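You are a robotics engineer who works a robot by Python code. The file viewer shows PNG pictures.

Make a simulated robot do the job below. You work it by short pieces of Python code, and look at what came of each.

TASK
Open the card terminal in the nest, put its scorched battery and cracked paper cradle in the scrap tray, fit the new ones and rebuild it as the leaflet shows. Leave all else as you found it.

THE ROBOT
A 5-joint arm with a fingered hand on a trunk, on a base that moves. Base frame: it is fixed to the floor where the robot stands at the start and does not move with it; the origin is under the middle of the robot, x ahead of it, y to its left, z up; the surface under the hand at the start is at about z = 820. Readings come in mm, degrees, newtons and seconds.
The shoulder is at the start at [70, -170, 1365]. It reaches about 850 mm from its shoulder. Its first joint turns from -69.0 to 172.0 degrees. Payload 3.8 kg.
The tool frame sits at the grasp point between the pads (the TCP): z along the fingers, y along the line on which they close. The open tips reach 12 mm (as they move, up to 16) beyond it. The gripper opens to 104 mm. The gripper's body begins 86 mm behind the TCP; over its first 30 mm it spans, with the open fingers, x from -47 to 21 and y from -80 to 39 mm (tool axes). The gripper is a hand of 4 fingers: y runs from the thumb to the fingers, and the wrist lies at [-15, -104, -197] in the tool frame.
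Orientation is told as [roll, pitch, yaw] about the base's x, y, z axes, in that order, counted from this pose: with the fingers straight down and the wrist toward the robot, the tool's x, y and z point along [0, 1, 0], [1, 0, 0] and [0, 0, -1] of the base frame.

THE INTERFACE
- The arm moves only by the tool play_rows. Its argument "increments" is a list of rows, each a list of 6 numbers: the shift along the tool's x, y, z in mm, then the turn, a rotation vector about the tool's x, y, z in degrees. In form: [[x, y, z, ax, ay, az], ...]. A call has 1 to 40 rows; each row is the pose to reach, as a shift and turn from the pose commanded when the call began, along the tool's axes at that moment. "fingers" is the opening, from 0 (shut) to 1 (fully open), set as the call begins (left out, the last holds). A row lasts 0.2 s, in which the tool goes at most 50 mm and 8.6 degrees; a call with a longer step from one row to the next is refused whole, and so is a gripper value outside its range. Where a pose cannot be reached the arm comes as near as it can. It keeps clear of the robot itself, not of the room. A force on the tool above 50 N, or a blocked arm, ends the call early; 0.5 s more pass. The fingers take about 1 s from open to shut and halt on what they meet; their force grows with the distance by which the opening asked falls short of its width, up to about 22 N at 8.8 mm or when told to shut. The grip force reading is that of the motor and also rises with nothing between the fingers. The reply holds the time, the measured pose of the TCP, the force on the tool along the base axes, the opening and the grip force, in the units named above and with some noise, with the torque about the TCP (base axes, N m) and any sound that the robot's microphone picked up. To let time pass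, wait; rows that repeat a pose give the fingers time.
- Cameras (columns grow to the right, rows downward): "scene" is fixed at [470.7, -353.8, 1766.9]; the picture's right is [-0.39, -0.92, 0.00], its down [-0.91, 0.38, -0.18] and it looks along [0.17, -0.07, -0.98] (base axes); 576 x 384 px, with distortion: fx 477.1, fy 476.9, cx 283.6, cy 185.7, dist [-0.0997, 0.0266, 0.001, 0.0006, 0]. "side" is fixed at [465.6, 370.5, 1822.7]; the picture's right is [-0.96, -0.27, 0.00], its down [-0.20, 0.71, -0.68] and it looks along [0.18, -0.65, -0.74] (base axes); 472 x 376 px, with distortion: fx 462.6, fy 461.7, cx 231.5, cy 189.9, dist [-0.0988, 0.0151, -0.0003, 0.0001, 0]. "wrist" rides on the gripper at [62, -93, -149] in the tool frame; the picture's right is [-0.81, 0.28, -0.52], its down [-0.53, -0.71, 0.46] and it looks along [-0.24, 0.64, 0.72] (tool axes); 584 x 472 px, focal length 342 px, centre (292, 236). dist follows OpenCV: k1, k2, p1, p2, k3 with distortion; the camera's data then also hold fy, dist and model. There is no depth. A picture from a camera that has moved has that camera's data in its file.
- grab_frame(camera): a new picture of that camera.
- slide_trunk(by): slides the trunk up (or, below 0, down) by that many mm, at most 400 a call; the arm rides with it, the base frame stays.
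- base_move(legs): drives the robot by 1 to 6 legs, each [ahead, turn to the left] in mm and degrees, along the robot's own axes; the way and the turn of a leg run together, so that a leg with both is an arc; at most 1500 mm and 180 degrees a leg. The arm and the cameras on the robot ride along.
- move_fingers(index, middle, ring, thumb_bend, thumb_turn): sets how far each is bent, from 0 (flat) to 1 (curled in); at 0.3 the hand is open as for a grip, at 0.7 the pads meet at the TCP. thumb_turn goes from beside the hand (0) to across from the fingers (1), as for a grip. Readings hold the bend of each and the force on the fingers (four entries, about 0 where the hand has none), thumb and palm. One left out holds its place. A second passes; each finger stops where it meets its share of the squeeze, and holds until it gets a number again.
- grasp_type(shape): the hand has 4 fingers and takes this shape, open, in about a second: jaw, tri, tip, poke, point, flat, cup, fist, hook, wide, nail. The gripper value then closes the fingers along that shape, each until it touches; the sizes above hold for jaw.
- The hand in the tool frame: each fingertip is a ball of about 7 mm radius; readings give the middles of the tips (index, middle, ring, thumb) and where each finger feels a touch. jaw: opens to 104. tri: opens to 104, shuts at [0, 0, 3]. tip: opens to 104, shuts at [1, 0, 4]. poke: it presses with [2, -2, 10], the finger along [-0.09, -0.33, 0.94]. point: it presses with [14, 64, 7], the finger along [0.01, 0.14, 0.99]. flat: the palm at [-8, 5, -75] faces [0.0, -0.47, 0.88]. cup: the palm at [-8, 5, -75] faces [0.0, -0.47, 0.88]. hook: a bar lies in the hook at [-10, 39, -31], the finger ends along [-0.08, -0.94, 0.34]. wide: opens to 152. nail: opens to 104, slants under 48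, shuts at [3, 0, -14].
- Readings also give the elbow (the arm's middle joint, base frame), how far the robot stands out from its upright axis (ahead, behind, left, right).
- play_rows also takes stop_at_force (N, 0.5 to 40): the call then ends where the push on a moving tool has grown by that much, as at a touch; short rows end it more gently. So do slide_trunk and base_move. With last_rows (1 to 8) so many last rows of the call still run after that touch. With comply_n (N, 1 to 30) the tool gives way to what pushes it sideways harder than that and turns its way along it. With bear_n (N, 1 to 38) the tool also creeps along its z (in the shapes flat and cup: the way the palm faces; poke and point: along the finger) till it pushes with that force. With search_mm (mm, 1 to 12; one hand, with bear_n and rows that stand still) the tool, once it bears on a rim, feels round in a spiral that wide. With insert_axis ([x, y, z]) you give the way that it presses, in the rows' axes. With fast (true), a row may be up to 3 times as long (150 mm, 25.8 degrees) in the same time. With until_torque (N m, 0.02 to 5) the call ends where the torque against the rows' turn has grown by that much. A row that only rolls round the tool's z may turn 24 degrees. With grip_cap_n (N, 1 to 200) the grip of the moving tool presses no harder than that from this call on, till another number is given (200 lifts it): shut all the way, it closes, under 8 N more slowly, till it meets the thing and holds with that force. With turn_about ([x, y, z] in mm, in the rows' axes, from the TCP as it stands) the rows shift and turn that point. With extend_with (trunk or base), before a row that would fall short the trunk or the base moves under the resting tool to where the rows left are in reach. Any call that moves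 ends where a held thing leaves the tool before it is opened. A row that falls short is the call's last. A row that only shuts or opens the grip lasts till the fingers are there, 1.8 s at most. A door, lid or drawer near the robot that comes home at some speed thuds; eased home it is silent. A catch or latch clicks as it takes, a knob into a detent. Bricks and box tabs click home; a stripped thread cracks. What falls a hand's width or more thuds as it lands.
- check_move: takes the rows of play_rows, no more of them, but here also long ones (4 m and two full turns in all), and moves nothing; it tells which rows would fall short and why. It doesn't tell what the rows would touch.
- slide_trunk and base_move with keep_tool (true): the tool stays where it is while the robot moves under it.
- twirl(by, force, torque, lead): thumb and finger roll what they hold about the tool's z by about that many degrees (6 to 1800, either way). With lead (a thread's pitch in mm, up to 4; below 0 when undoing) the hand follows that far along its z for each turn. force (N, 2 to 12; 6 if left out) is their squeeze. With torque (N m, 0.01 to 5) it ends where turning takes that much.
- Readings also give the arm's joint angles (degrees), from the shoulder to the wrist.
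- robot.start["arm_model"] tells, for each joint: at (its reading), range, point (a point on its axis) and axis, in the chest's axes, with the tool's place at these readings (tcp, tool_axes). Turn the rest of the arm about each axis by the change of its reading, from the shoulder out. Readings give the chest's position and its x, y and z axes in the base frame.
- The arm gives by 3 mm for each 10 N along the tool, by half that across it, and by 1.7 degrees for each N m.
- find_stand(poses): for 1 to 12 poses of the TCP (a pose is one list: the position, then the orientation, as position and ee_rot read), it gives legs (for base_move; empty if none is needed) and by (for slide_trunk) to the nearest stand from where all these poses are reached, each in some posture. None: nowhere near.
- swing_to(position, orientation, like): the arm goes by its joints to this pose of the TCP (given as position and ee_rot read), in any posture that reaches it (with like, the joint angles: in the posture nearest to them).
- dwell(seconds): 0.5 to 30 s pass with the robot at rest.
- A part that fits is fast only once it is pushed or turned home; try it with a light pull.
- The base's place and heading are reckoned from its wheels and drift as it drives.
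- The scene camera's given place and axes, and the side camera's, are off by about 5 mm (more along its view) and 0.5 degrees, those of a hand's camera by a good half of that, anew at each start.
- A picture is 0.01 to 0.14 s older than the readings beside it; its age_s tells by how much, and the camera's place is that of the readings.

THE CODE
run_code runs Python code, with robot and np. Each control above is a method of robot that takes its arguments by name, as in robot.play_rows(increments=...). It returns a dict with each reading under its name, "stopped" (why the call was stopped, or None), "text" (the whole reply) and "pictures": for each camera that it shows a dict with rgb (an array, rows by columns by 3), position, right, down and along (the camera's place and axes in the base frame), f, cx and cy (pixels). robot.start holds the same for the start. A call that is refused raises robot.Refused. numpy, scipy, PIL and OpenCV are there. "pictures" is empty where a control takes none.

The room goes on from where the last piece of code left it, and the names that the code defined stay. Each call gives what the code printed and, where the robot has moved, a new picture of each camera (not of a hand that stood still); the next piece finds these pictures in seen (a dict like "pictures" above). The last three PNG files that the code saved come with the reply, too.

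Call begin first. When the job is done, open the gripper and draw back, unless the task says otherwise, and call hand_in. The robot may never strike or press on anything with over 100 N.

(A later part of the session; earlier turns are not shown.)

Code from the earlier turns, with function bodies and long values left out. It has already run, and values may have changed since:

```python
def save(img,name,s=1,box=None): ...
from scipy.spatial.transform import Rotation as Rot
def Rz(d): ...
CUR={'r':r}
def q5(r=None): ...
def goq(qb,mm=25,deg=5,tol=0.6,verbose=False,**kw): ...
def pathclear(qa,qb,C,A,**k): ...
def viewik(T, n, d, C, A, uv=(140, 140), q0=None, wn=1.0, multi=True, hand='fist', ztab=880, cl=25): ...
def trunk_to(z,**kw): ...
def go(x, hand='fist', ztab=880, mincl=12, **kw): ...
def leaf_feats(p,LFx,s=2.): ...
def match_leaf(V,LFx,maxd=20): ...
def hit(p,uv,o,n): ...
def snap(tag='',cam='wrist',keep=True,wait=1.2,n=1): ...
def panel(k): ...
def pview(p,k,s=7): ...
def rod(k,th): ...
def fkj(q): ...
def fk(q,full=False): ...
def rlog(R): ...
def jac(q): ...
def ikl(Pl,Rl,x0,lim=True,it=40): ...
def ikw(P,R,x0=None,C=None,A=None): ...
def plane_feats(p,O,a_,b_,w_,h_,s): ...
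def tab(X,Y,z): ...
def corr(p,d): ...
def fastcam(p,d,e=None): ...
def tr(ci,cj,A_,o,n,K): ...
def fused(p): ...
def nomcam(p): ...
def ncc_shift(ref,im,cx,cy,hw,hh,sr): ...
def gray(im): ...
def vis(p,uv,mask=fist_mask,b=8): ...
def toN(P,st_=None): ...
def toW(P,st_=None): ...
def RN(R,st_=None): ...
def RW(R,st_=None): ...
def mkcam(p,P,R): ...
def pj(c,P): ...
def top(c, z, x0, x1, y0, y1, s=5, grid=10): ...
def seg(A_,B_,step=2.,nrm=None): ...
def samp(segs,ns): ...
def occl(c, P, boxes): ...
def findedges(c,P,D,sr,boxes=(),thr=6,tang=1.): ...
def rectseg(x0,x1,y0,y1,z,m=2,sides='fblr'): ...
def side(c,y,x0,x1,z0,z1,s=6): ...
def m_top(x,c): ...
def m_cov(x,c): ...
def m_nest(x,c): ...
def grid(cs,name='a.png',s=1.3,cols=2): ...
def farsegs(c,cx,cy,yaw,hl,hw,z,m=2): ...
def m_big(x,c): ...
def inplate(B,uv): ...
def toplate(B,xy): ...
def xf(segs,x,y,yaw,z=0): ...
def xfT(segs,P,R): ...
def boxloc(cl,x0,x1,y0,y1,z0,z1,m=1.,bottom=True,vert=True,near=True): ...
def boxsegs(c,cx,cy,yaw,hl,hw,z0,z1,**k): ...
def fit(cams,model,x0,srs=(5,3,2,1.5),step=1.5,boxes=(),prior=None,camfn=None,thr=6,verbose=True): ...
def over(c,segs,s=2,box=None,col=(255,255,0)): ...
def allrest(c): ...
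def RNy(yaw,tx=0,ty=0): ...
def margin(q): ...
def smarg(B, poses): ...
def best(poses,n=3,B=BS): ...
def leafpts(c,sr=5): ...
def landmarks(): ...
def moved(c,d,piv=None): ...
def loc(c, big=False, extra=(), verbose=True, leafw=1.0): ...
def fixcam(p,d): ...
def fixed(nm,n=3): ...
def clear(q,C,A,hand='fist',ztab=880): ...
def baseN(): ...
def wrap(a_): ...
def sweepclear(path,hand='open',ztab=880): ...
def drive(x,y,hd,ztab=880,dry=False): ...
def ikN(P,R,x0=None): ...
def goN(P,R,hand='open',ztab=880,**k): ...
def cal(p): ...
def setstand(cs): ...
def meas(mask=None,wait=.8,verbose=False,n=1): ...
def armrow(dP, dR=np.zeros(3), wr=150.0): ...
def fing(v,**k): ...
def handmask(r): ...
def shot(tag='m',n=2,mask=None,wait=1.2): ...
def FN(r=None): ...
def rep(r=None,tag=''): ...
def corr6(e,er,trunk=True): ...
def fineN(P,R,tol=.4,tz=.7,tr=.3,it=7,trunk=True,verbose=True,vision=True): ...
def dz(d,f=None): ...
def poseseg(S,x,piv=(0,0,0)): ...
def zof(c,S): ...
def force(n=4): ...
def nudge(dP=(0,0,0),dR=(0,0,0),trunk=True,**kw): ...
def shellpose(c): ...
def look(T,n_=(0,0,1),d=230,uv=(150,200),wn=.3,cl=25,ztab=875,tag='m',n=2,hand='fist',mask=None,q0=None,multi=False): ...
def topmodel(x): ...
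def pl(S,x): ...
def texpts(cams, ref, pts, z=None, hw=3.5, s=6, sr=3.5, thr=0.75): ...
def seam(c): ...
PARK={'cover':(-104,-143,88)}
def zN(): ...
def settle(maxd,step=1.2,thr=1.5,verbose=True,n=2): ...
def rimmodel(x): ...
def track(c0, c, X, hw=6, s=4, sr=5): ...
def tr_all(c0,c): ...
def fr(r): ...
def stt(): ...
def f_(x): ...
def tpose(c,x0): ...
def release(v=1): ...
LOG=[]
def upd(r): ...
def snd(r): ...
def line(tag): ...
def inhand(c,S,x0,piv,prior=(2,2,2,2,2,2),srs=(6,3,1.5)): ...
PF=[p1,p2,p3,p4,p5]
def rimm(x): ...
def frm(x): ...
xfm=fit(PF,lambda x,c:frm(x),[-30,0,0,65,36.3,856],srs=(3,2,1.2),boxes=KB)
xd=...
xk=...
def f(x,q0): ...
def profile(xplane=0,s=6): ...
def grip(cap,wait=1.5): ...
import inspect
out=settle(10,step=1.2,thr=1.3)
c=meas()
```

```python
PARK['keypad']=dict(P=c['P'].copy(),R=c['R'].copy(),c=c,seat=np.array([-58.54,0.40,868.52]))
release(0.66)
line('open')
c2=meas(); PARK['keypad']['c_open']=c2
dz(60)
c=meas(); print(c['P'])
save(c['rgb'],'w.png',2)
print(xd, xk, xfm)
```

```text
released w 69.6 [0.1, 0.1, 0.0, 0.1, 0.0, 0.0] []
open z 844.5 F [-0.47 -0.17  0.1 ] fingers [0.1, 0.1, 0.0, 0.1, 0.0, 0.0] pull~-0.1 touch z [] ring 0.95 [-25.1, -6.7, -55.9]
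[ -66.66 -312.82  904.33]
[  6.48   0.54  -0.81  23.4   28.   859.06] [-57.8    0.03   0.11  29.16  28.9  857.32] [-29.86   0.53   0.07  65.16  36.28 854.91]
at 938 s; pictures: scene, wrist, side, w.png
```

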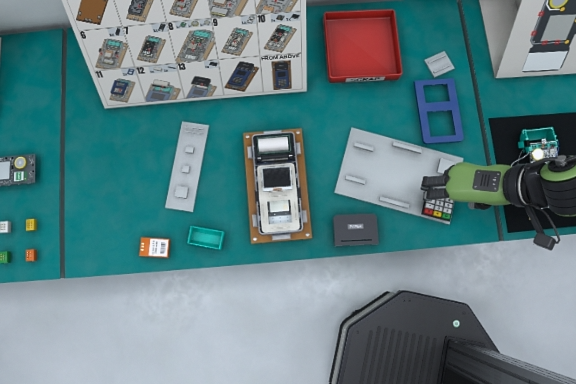

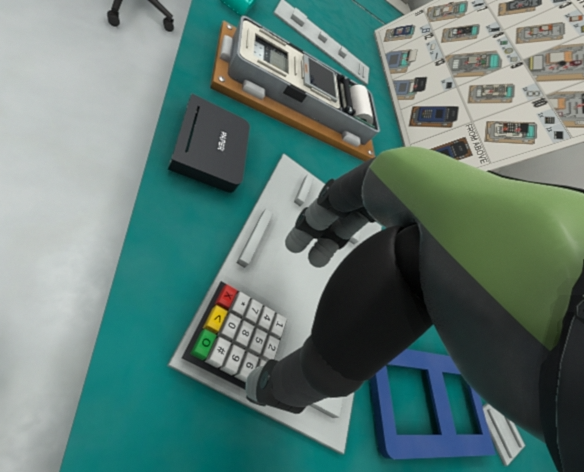

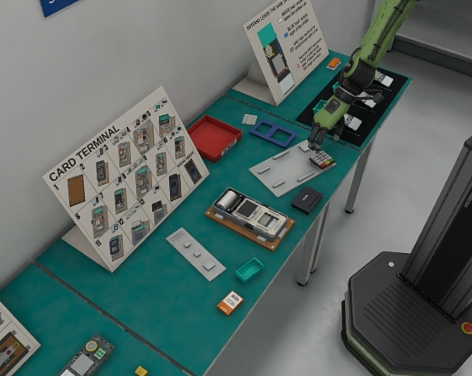

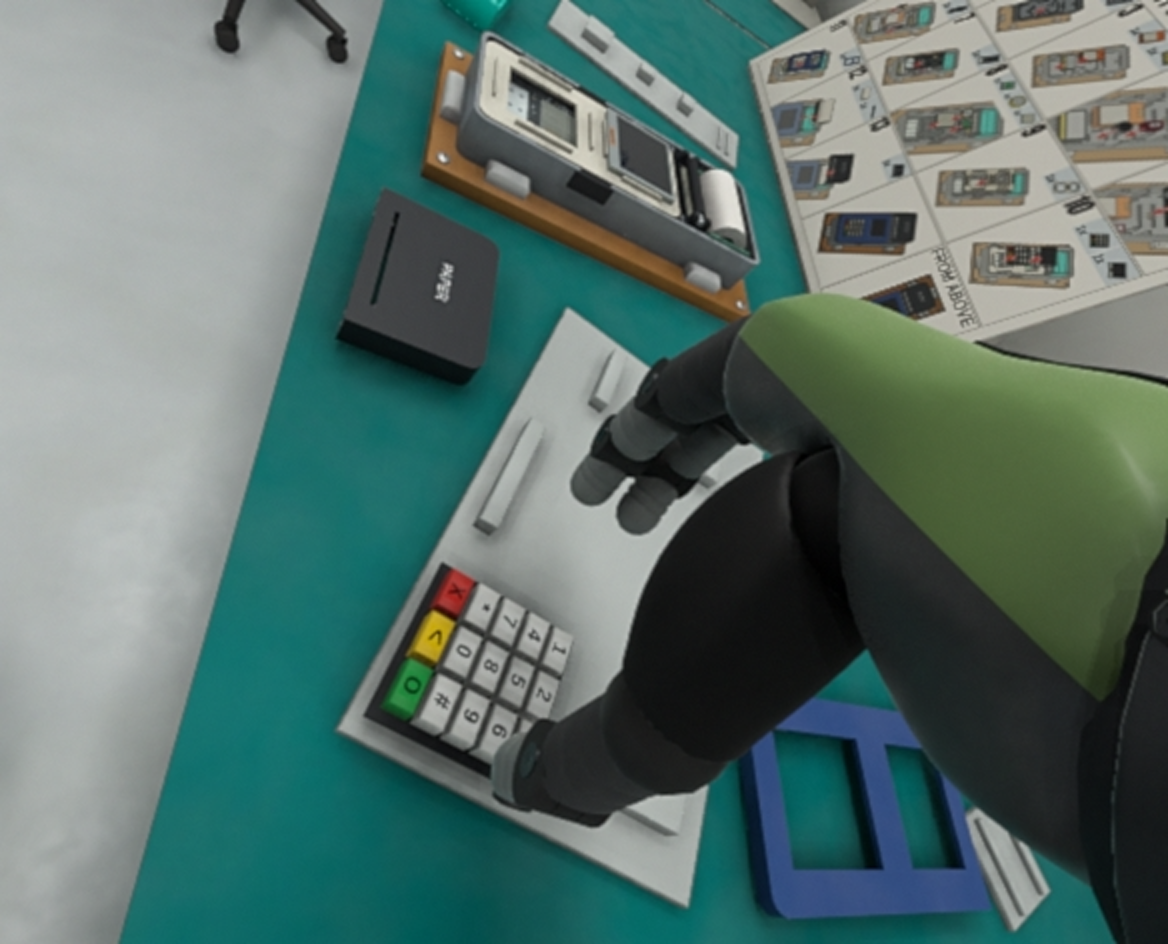

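```python
dz(80)
upd(robot.grasp_type(shape='fist'))
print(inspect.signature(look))
for p in PF:
    print(np.round(p['position'],0) if 'position' in p else p.keys())
print(PF[0].keys())
```

```text
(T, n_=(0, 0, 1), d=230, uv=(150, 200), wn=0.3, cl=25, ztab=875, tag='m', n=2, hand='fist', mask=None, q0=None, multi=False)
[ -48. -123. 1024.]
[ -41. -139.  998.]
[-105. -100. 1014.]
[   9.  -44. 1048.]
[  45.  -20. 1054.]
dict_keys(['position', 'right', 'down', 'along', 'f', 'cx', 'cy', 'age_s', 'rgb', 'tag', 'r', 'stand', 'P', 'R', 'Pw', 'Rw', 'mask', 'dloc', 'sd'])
at 940 s; pictures: scene, wrist, side
```

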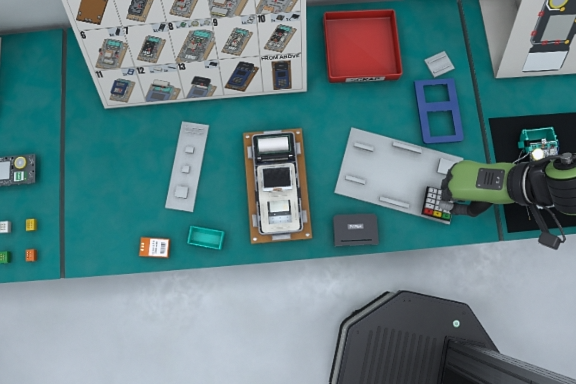

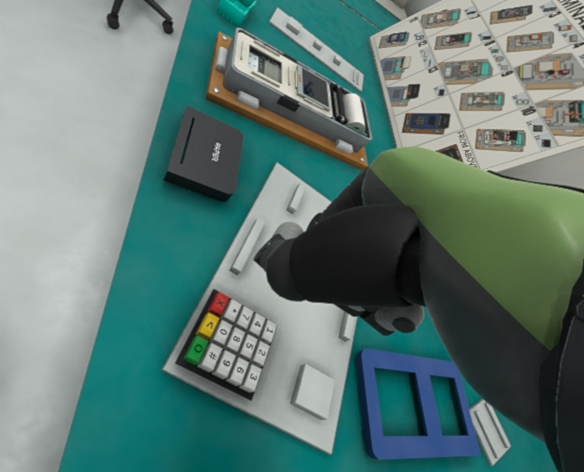

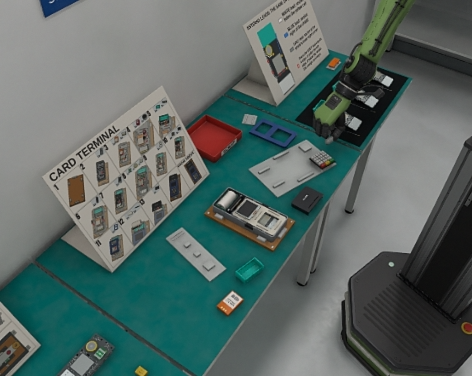

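```python
print(zN(), q5(), CUR['r']['text'][:300])
for p in PF: print(np.round(p['P'],0), p['r']['joint angles'] if 'joint angles' in p['r'] else [k for k in p['r'].keys()])
```

```text
917.0679382444438 [-51.8  51.7  99.5 -11.6  53.7] time: 940.5
position: [463.3, -689.8, 917.1]
ee_rot: [-0.1, 0.1, 50.6]
contact_force: [0.3, 0.9, -0.7]
moment: [-0.01, -0.02, 0.0]
width: 0.0
finger_force: 0.1
shape: fist
bend: [0.97, 0.96, 0.96, 0.88, 0.63]
finger forces: [0.1, 0.1, 0.0, 0.0, 0.0, 0.0]
fingertips: [[5.8, -6.4, -54.3], [-8.8, -7.8,
[ 33. -57. 872.] [-49.9, 113.1, 0.0, 101.7, 0.0, -12.0, 129.7]
[ 49. -37. 874.] [-39.4, 105.7, 0.0, 102.3, 0.0, -9.5, 105.5]
[ 21.   4. 928.] [-61.5, 142.8, 0.0, 107.3, 0.0, -37.5, 97.4]
[-100.   -8.  904.] [-60.7, 143.4, 0.0, 101.4, 0.0, 19.8, -50.9]
[-86. -12. 925.] [-61.8, 142.8, 0.0, 89.0, 0.0, 43.0, -55.6]
at 940 s; pictures: none, as the robot has not moved
```

```python
print(type(LOG),len(LOG))
for e in LOG[-4:]:
    print(e['text'] if isinstance(e,dict) and 'text' in e else e)
    print('---')
import dis
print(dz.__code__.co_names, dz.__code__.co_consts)
```

```text
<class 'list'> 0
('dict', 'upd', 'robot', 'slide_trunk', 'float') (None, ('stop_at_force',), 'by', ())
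at 940 s; pictures: none, as the robot has not moved
```

```python
print(CUR['r']['text'])
print(c['r']['text'])
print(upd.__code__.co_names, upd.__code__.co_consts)
```

```text
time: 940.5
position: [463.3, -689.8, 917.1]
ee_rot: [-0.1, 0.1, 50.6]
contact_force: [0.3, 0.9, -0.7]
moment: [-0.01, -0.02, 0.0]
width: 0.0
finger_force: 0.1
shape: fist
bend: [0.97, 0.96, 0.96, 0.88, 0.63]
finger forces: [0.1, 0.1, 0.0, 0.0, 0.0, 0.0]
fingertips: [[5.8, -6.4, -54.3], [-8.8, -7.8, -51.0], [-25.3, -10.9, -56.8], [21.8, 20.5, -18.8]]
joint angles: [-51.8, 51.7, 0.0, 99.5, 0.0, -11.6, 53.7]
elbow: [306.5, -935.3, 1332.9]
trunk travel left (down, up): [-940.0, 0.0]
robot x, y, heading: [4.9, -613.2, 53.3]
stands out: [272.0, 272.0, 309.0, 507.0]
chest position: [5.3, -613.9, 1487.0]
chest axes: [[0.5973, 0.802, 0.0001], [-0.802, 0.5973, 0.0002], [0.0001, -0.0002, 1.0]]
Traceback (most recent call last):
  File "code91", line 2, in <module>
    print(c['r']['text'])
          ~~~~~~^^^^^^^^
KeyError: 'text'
at 940 s; pictures: none, as the robot has not moved
```

```python
c1=look(np.array([-30,0,855.]),d=200,q0=[-55,135,85,25,20])
print(c1['position'],c1['P'])
save(c1['rgb'],'w.png',2)
save(top(c1,854.9,-105,105,-55,55,8,10),'t.png',1)
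```

```text
look [ -55.19  142.27  111.33    6.28  -45.78 1246.47] [-1.76 -0.31  1.23  1.19  9.69  1.63] [21.0, 'table']
[ -15.5   -64.04 1059.08] [-112.93    1.09  916.64]
at 954 s; pictures: scene, wrist, side, w.png, t.png
```

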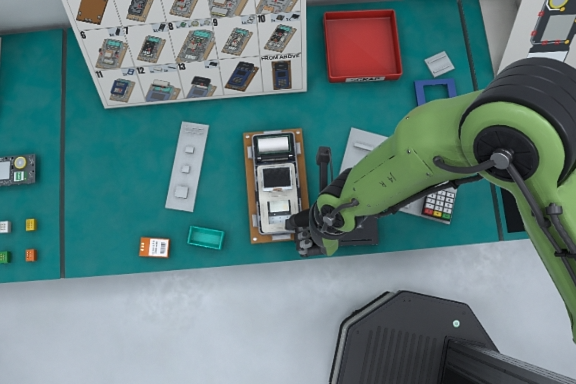

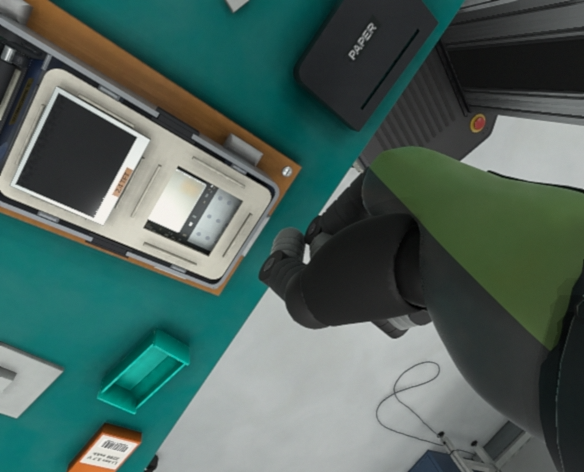

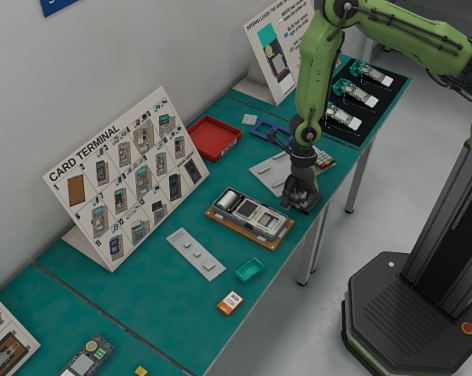

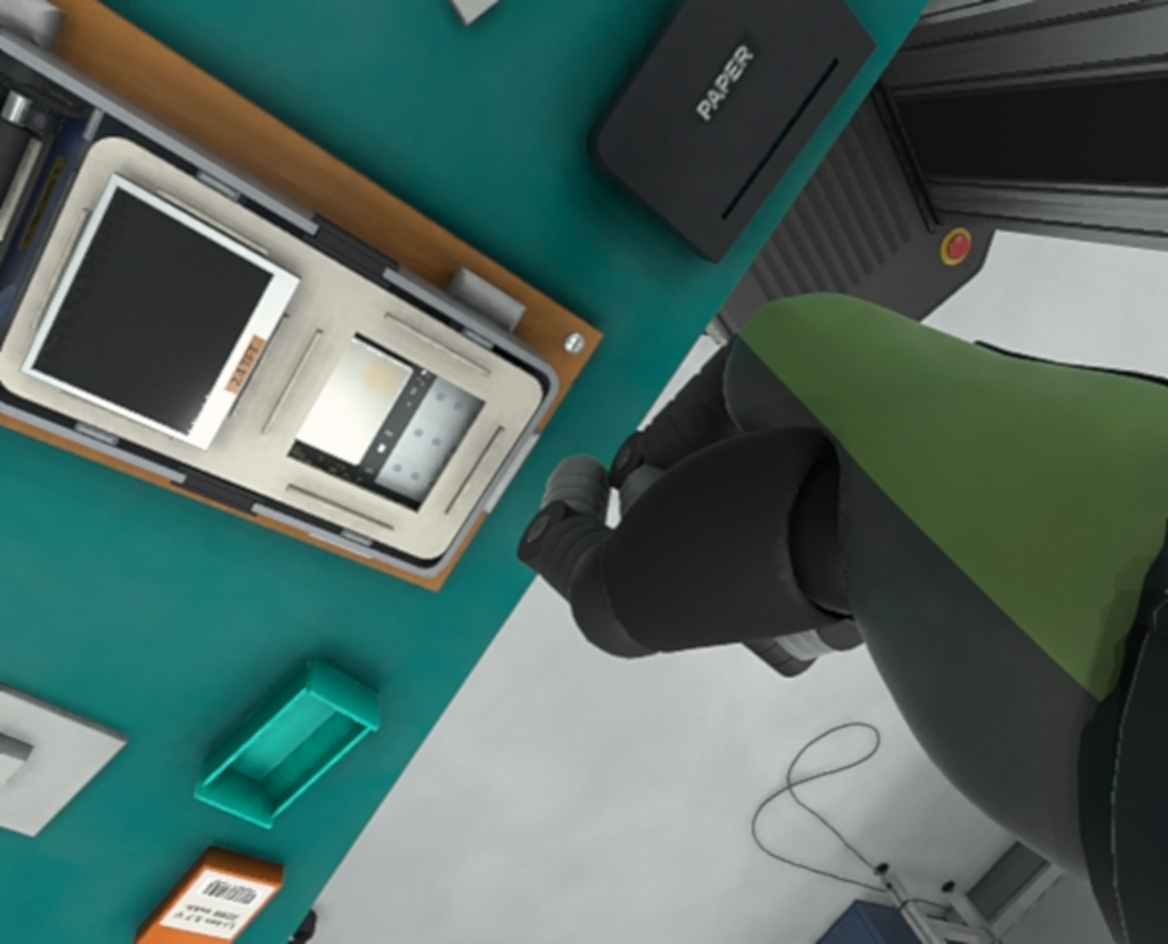

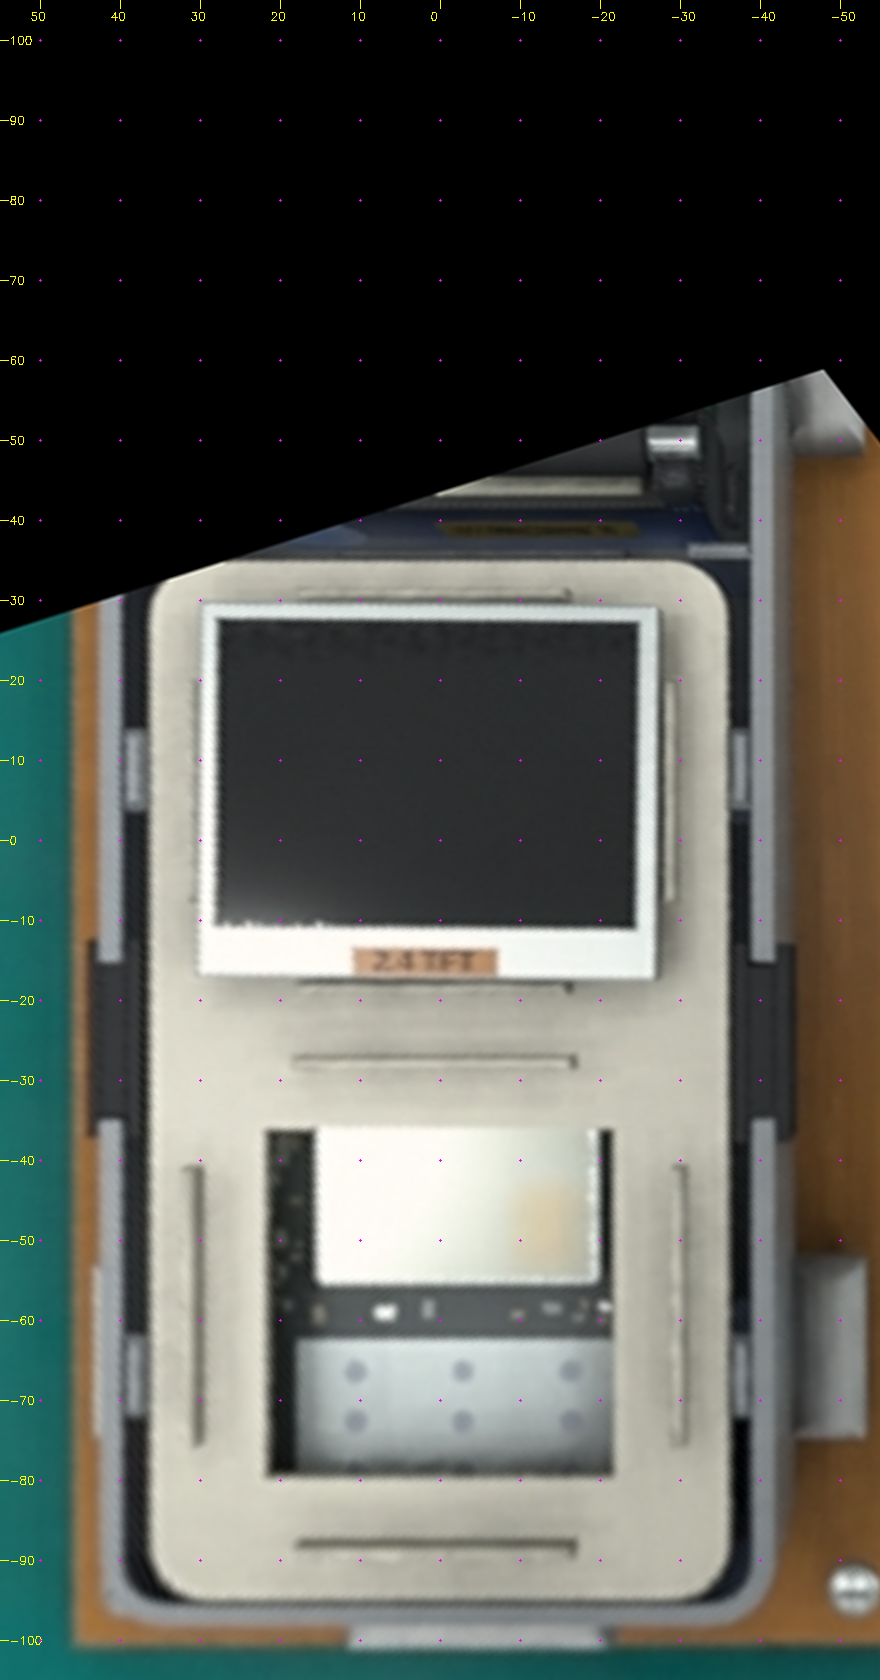

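```python
cF1=c1
goN(np.array([6.5,0.5,905.]),RNy(90),hand='fist')
upd(robot.grasp_type(shape='tri')); fing(0.59)
line('tri'); print(CUR['r']['fingertips'])
dz(-28)
c=fineN(np.array([6.5,0.5,874.]),RNy(90),tol=0.4,tz=1.0,tr=0.3)
c=meas(); print(c['P']); save(c['rgb'],'w.png',2)
```

```text
tri z 904.4 F [-0.12 -0.25  0.1 ] fingers [0.0, 0.0, 0.0, 0.0, 0.1, 0.0] pull~-0.1 touch z [] ring 0.95 [-25.3, -6.9, -54.7]
[[7.1, 38.4, 4.0], [-9.1, 37.5, 3.7], [-25.3, -6.9, -54.7], [0.0, -38.3, 3.1]]
fine 3 err [ 0.12  0.2  -0.15] [0.06 0.09 0.03]
[  6.61   0.68 873.81]
at 972 s; pictures: scene, wrist, side, w.png
```

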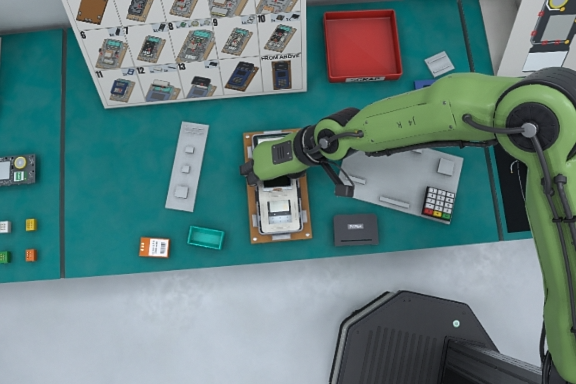

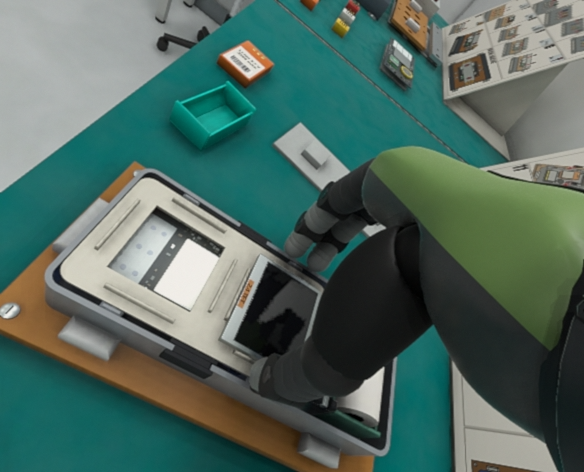

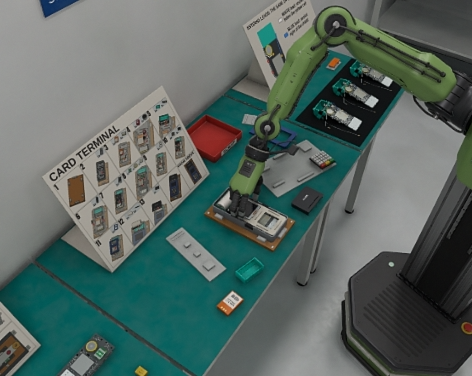

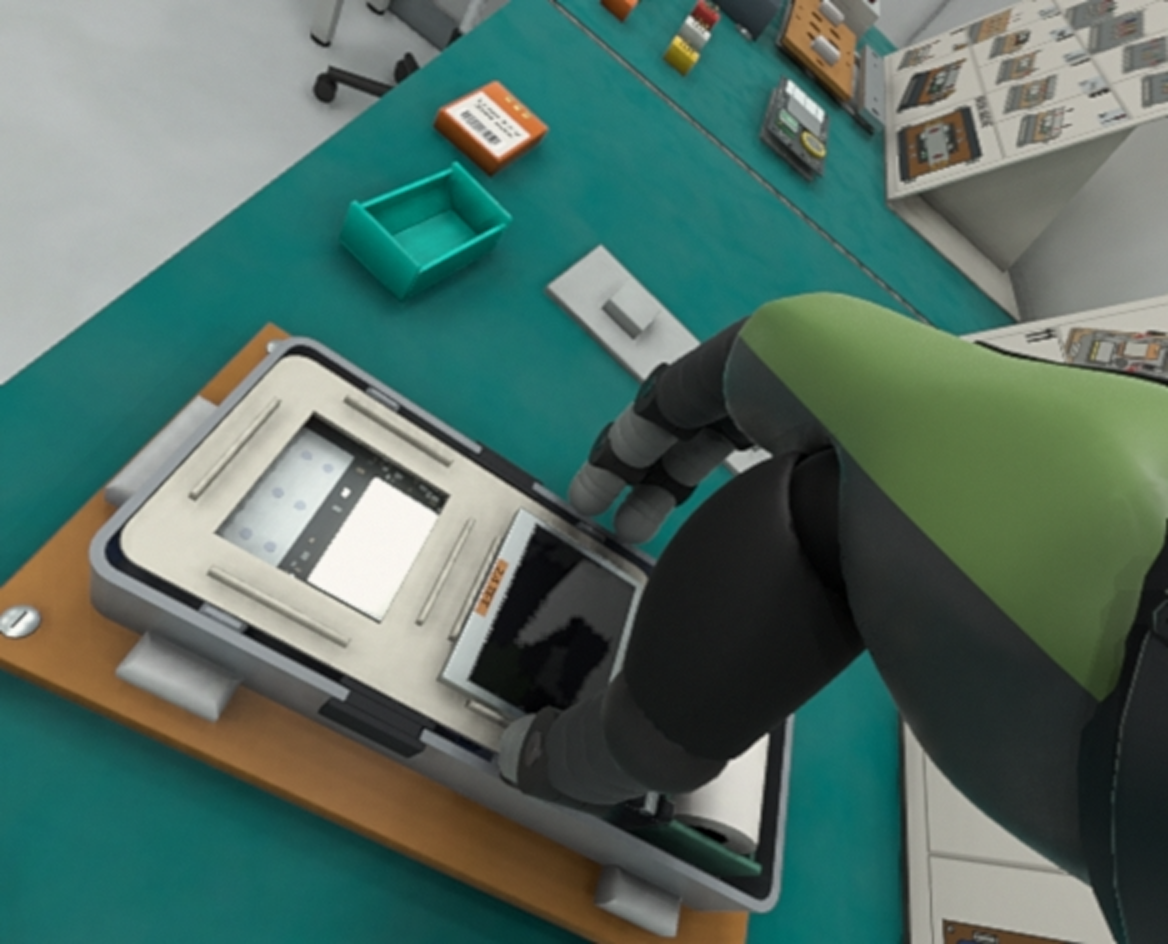

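```python
fing(0.555); print(CUR['r']['fingertips'])
dz(-4)
out=settle(6,step=0.9,thr=1.3)
line('down'); print(CUR['r']['touch'], CUR['r']['fingertips'])
cd0=meas(); print(cd0['P'])
```

```text
[[7.9, 33.8, 4.7], [-9.3, 35.4, 3.3], [-25.4, -6.4, -56.4], [0.3, -32.7, 2.6]]
settle 868.9:0.1 868.0:0.3 868.5:2.0 F [-0.03 -0.06  2.05 -0.03  0.01  0.02]
down z 868.5 F [0.06 0.13 2.2 ] fingers [0.9, 0.0, 0.0, 0.1, 1.6, 0.0] pull~-2.2 touch z [11.9, None, None, 11.3] ring 0.95 [-24.3, -7.2, -54.5]
[[13.6, 37.9, 11.9], None, None, [4.2, -41.9, 11.3]] [[8.4, 36.7, 3.4], [-8.7, 36.1, 3.1], [-24.3, -7.2, -54.5], [-0.7, -37.1, 2.2]]
[  6.57   0.97 867.92]
at 978 s; pictures: scene, wrist, side
```

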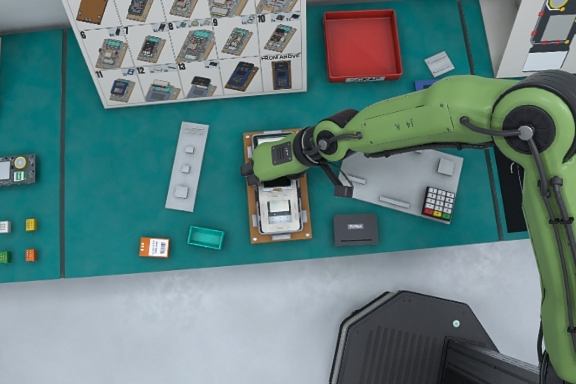

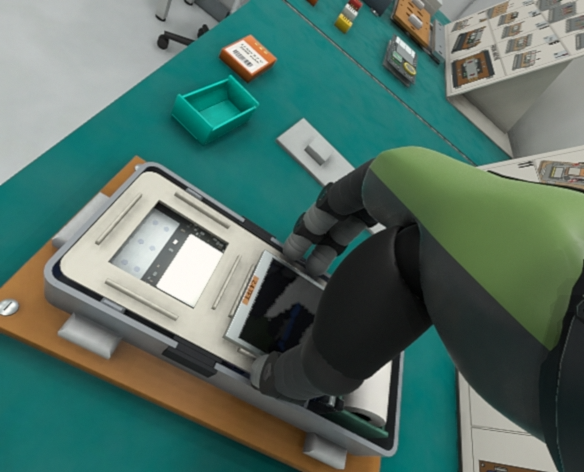

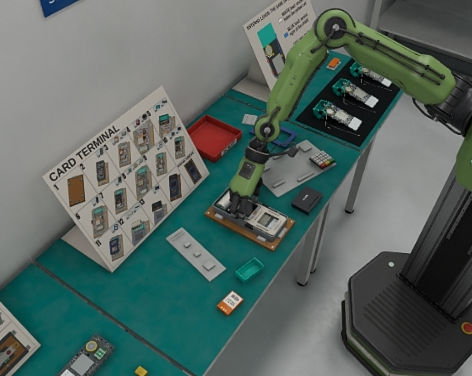

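```python
grip(3)
line('grip'); print(CUR['r']['touch'], CUR['r']['fingertips'], CUR['r']['width'])
print(force(2))
cd1=meas(); print(cd1['P']); save(cd1['rgb'],'w.png',2)
```

```text
grip w 47.1 2.7 [1.5, 1.8, 0.0, 0.1, 2.1, 0.0] tips [[9.0, 30.2, 4.6], [-9.4, 30.7, 4.1], [-24.3, -6.2, -60.3], [0.1, -32.7, 2.9]] touch [[8.7, 24.9, 8.8], [-8.1, 28.1, 9.5], None, [0.0, -30.1, 7.8]] F [-0.65  0.94  2.2 ]
grip z 868.6 F [-0.65  0.94  2.2 ] fingers [1.5, 1.8, 0.0, 0.1, 2.1, 0.0] pull~-2.2 touch z [8.8, 9.5, None, 7.8] ring 0.99 [-24.3, -6.2, -60.3]
[[8.7, 24.9, 8.8], [-8.1, 28.1, 9.5], None, [0.0, -30.1, 7.8]] [[9.0, 30.2, 4.6], [-9.4, 30.7, 4.1], [-24.3, -6.2, -60.3], [0.1, -32.7, 2.9]] 47.1
[-0.22  1.09  2.9   0.03 -0.02 -0.02]
[  6.66   1.34 868.51]
at 981 s; pictures: scene, wrist, side, w.png
```

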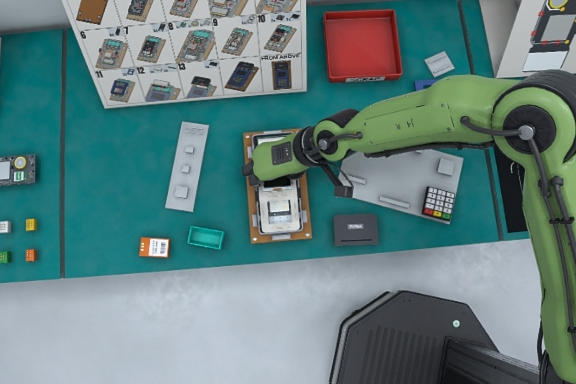

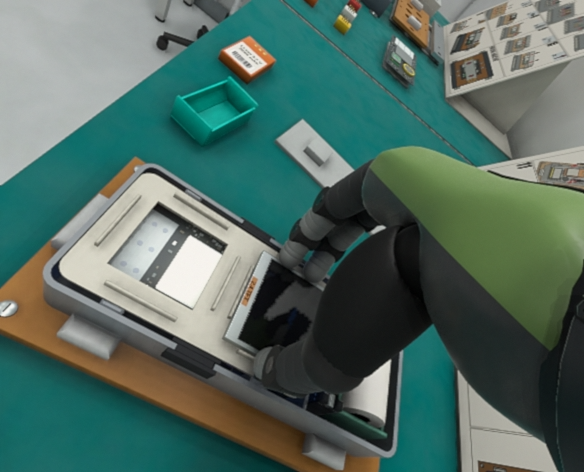

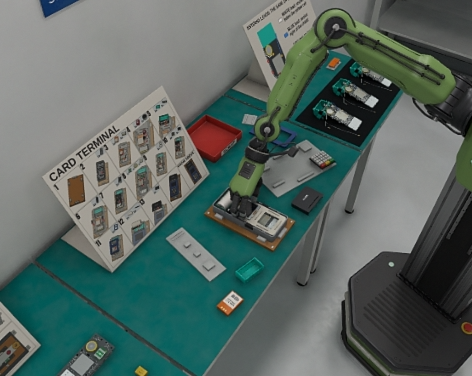

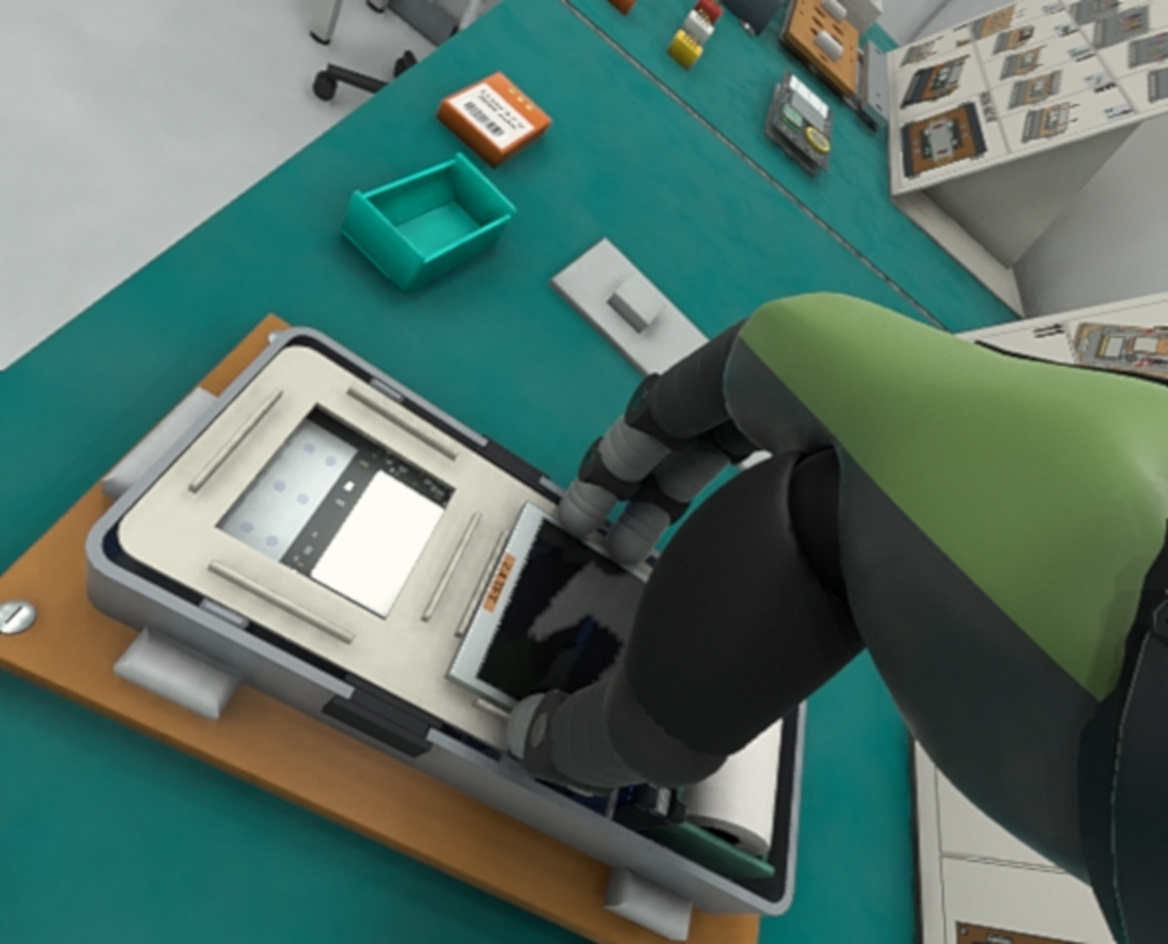

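```python
release(0.515)
dz(2.5)
Rt=Rot.from_euler('x',1.1,degrees=True).as_matrix()@RNy(90)
c=fineN(np.array([6.5,0.9,871.]),Rt,tol=0.35,tz=1.0,tr=0.3)
line('up'); print(CUR['r']['fingertips'])
out=settle(6,step=0.9,thr=4.0)
line('down'); print(CUR['r']['touch'], CUR['r']['fingertips'])
cd0=meas(); print(cd0['P'])
```

```text
released w 54.9 [0.0, 0.1, 0.0, 0.1, 1.2, 0.1] [('touch', [None, None, None, [-1.7, -40.0, 11.0]])]
fine 2 err [-0.16 -0.06  0.65] [-0.1   0.18  0.17]
up z 871.5 F [-0.42  0.28 -0.3 ] fingers [0.1, 0.0, 0.0, 0.0, 0.0, 0.0] pull~0.3 touch z [] ring 0.95 [-25.2, -7.0, -54.7]
[[9.3, 34.9, 4.0], [-9.4, 33.9, 3.7], [-25.2, -7.0, -54.7], [-0.2, -34.7, 3.2]]
settle 870.7:0.1 870.7:-0.1 869.3:-0.3 868.3:1.8 867.2:2.8 867.0:3.9 867.3:3.6 F [-0.17  0.47  3.65 -0.13 -0.01 -0.01]
down z 867.3 F [0.22 0.29 4.  ] fingers [0.1, 0.1, 0.0, 0.0, 6.6, 0.0] pull~-4.0 touch z [None, None, None, 10.3] ring 0.95 [-25.2, -7.0, -54.7]
[None, None, None, [0.6, -34.7, 10.3]] [[9.3, 34.9, 4.0], [-9.4, 33.9, 3.7], [-25.2, -7.0, -54.7], [-0.1, -35.7, 2.6]]
[  6.41   1.59 867.43]
at 996 s; pictures: scene, wrist, side
```

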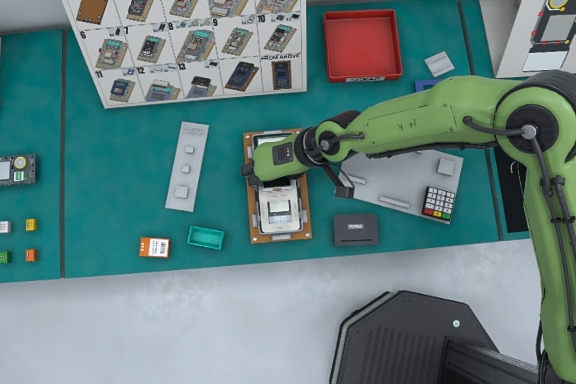

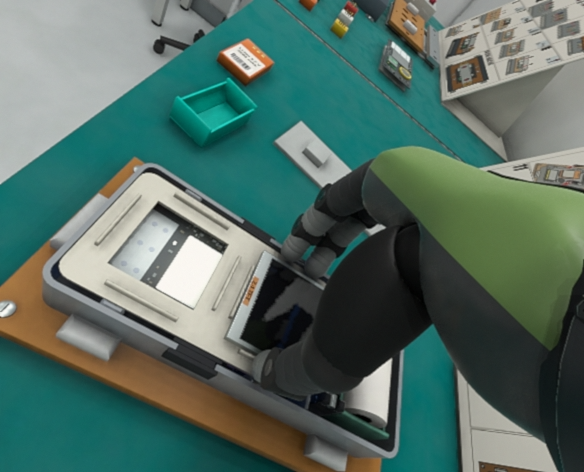

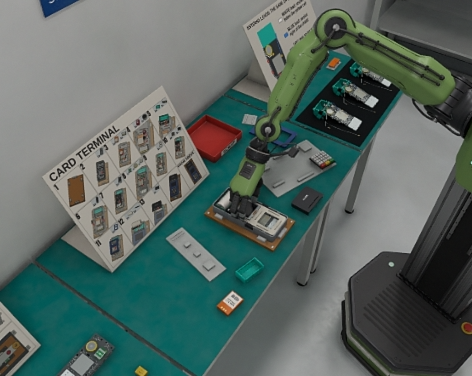

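```python
nudge(dP=(0,0,-0.7),dR=(-1.4,0,0))
line('lev'); print(CUR['r']['touch'], CUR['r']['fingertips'])
c=meas(); print(c['P'], np.degrees(Rot.from_matrix(c['R']@RNy(90).T).as_rotvec()))
line('lev'); print(CUR['r']['touch'], CUR['r']['fingertips'])
```

```text
lev z 867.1 F [-0.67 -1.72  7.6 ] fingers [0.7, 0.4, 0.1, 0.0, 6.2, 0.0] pull~-7.5 touch z [11.1, 10.8, None, 10.1] ring 0.95 [-25.2, -7.0, -54.7]
[[3.8, 35.6, 11.1], [-6.3, 33.8, 10.8], None, [1.3, -41.4, 10.1]] [[7.6, 33.2, 3.7], [-9.5, 33.5, 3.3], [-25.2, -7.0, -54.7], [0.1, -36.9, 2.6]]
[  6.99   3.39 867.05] [-0.39 -0.04 -0.03]
lev z 867.0 F [ 0.27 -3.19  7.8 ] fingers [0.4, 0.5, 0.0, 0.0, 6.7, 0.0] pull~-7.8 touch z [10.4, 10.9, None, 10.8] ring 0.95 [-25.2, -7.0, -54.7]
[[5.2, 35.6, 10.4], [-6.2, 34.6, 10.9], None, [2.2, -40.4, 10.8]] [[8.6, 33.9, 2.8], [-9.1, 34.5, 4.6], [-25.2, -7.0, -54.7], [0.1, -36.9, 2.6]]
at 999 s; pictures: scene, wrist, side
```

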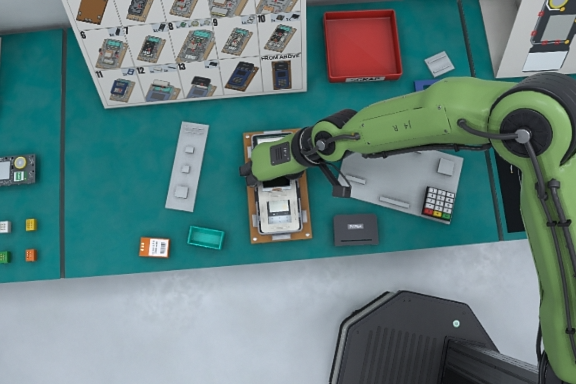

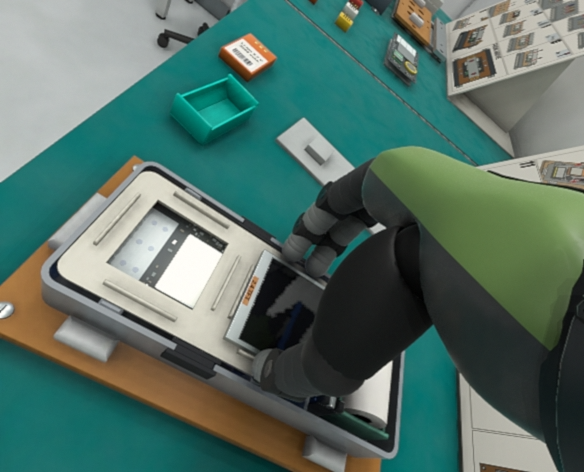

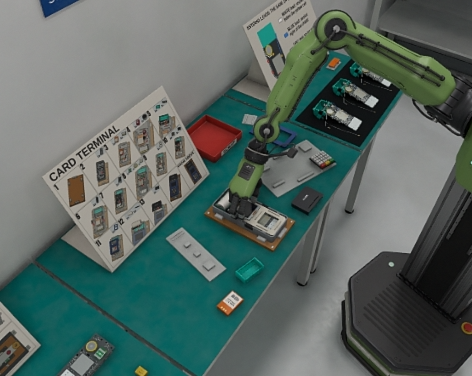

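```python
dz(3); line('up'); 
dz(45); line('up')
upd(robot.grasp_type(shape='nail'))
NT={}
ims=[]
for v in (0.8,0.7,0.62,0.56,0.52,0.48,0.44,0.3):
    fing(v)
    T=[]
    for i in range(4):
        upd(robot.dwell(seconds=0.5)); T.append(CUR['r']['fingertips'])
    T=np.mean(T,0); NT[v]=T
    print(v,CUR['r']['width'],CUR['r']['bend'],np.round(T[0],1),np.round(T[3],1), np.round(T[1],1))
    im=robot.grab_frame(camera='wrist')['pictures']['wrist']['rgb']
    ims.append(im[180:430,200:400])
save(np.vstack([np.hstack(ims[:4]),np.hstack(ims[4:])]),'n.png',2)
```

```text
up z 867.4 F [ 0.52 -1.19  0.2 ] fingers [0.0, 0.0, 0.0, 0.0, 1.5, 0.0] pull~-0.2 touch z [None, None, None, 7.5] ring 0.95 [-25.2, -7.0, -54.7]
up z 912.4 F [ 1.32 -1.66  0.2 ] fingers [0.0, 0.0, 0.1, 0.1, 0.0, 0.1] pull~-0.1 touch z [] ring 0.95 [-25.2, -7.0, -54.7]
0.8 80.8 [0.38, 0.93, 0.95, 0.4, 0.99] [ 0.3 48.7  3.9] [  0.1 -49.2   2.3] [ -8.6  -3.9 -47.6]
0.7 72.3 [0.41, 0.93, 0.95, 0.41, 1.0] [-0.8 44.   4.4] [  0.1 -45.4   3. ] [ -8.6  -3.9 -47.6]
0.62 64.5 [0.47, 0.93, 0.95, 0.4, 1.0] [ 0.3 38.9 -0.8] [  0.6 -40.   -2.2] [ -8.6  -3.9 -47.6]
0.56 57.9 [0.52, 0.93, 0.95, 0.38, 1.0] [ 0.4 35.8 -6.2] [ -0.4 -36.3  -7.2] [ -9.1  -3.3 -47. ]
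0.52 54.3 [0.55, 0.93, 0.95, 0.38, 1.0] [ 0.2 34.3 -8.6] [ -0.3 -35.3  -8.9] [ -9.1  -3.3 -47. ]
0.48 49.4 [0.58, 0.93, 0.95, 0.38, 1.0] [  1.   31.9 -12.5] [  0.5 -32.6 -13.4] [ -9.6  -4.6 -47.2]
0.44 44.6 [0.61, 0.93, 0.95, 0.4, 1.0] [  1.3  30.1 -13.9] [  0.6 -30.7 -13.5] [ -9.6  -4.6 -47.2]
0.3 30.1 [0.7, 0.93, 0.95, 0.5, 1.0] [  2.1  23.1 -14.1] [  1.2 -22.9 -14.1] [ -9.6  -4.6 -47.2]
at 1026 s; pictures: scene, wrist, side, n.png
```

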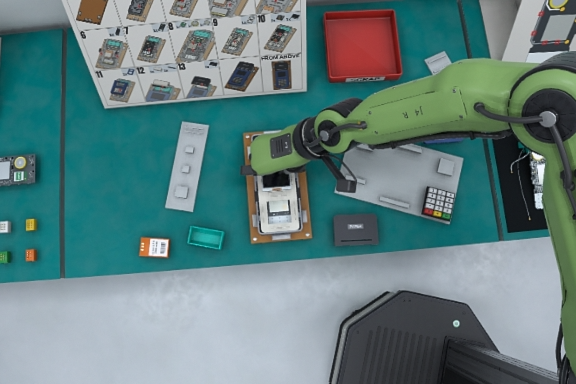

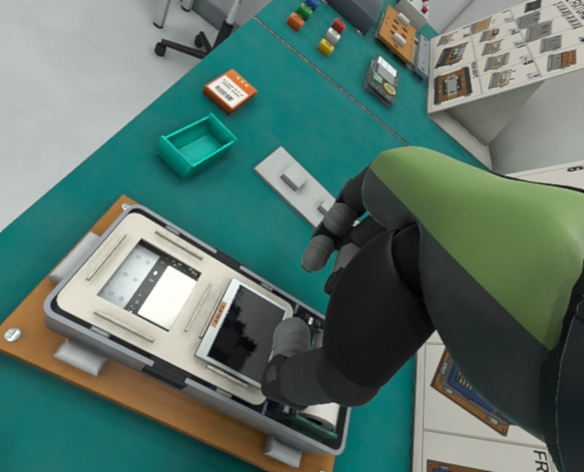

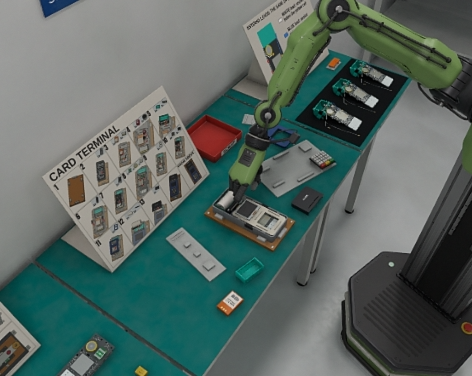

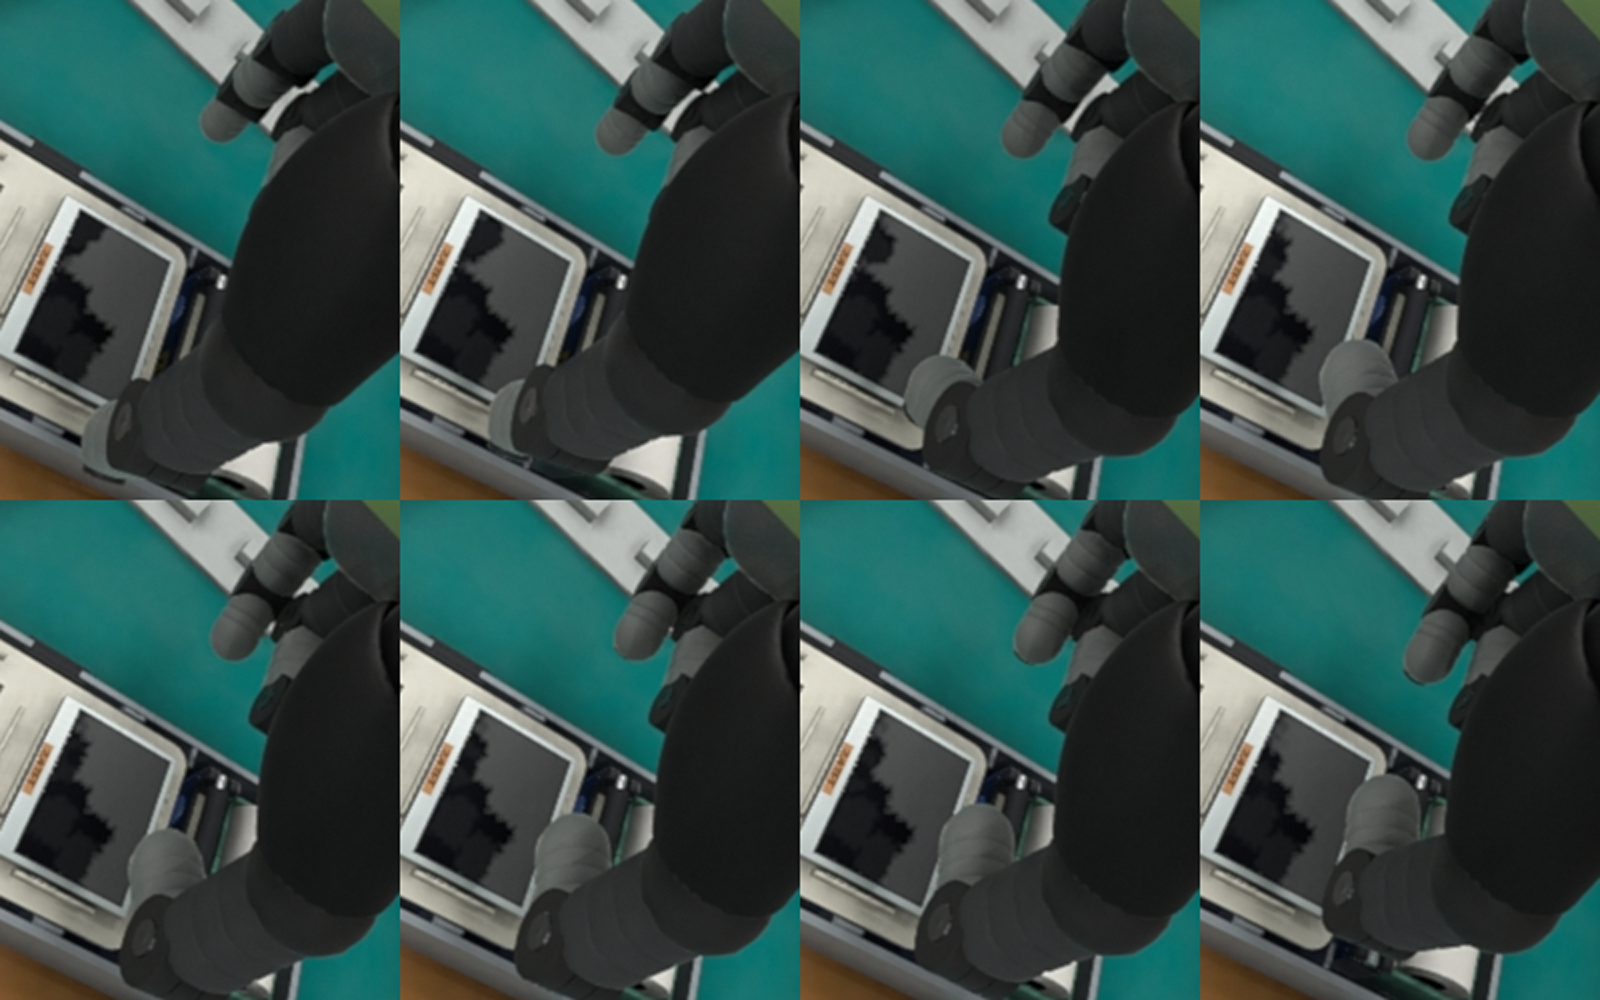

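```python
def tch(n=4,pr=True):
    T=[];Tp=[];F=[];FF=[]
    for i in range(n):
        upd(robot.dwell(seconds=0.5)); r=CUR['r']
        T.append([[np.nan]*3 if t is None else t for t in (r.get('touch') or [None]*4)]); Tp.append(r['fingertips']); FF.append(r['finger forces'])
    import warnings
    with warnings.catch_warnings():
        warnings.simplefilter('ignore')
        T=np.nanmean(np.array(T,float),0)
    Tp=np.mean(Tp,0); FF=np.mean(FF,0)
    if pr:
        for i,nm in enumerate(['idx','mid','ring','thb']):
            f_=FF[[0,1,2,4][i]]
            if not np.isnan(T[i,0]) or i in (0,3): print('  ',nm,'tip',np.round(Tp[i],1),'touch',np.round(T[i],1),'d',np.round(T[i]-Tp[i],1),'f',round(f_,1))
        print('   w',r['width'],'gf',r['finger_force'],'z',round(zN(),1),'F',np.round(FN(),1))
    return T,Tp,FF
fing(0.56)
dz(-30)
c=fineN(np.array([6.5,0.5,868.]),RNy(90),tol=0.35,tz=1.5,tr=0.25)
out=settle(14,step=1.0,thr=1.5)
tch()
c=meas(); print(c['P']); save(c['rgb'],'w.png',2)
```

```text
fine 7 err [-0.73  0.09 -0.15] [-0.34  0.09 -0.45]
settle 867.3:0.5 866.5:0.0 865.3:-0.2 862.6:0.5 863.3:0.6 861.1:0.1 861.2:-0.2 860.6:0.2 859.1:-0.5 857.9:0.1 857.4:1.4 857.2:3.6 F [-0.69 -1.2   3.65 -0.01 -0.02  0.02]
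   idx tip [ 0.1 35.8 -6.4] touch [ 1.4 36.7  0.9] d [1.3 0.9 7.3] f 2.0
   thb tip [ -0.3 -36.8  -7.8] touch [ -3.7 -35.6   2.2] d [-3.4  1.2  9.9] f 1.3
   w 58.3 gf 0.1 z 857.4 F [-0.3 -0.4  4.6]
[  5.95   1.29 857.56]
at 1055 s; pictures: scene, wrist, side, w.png
```

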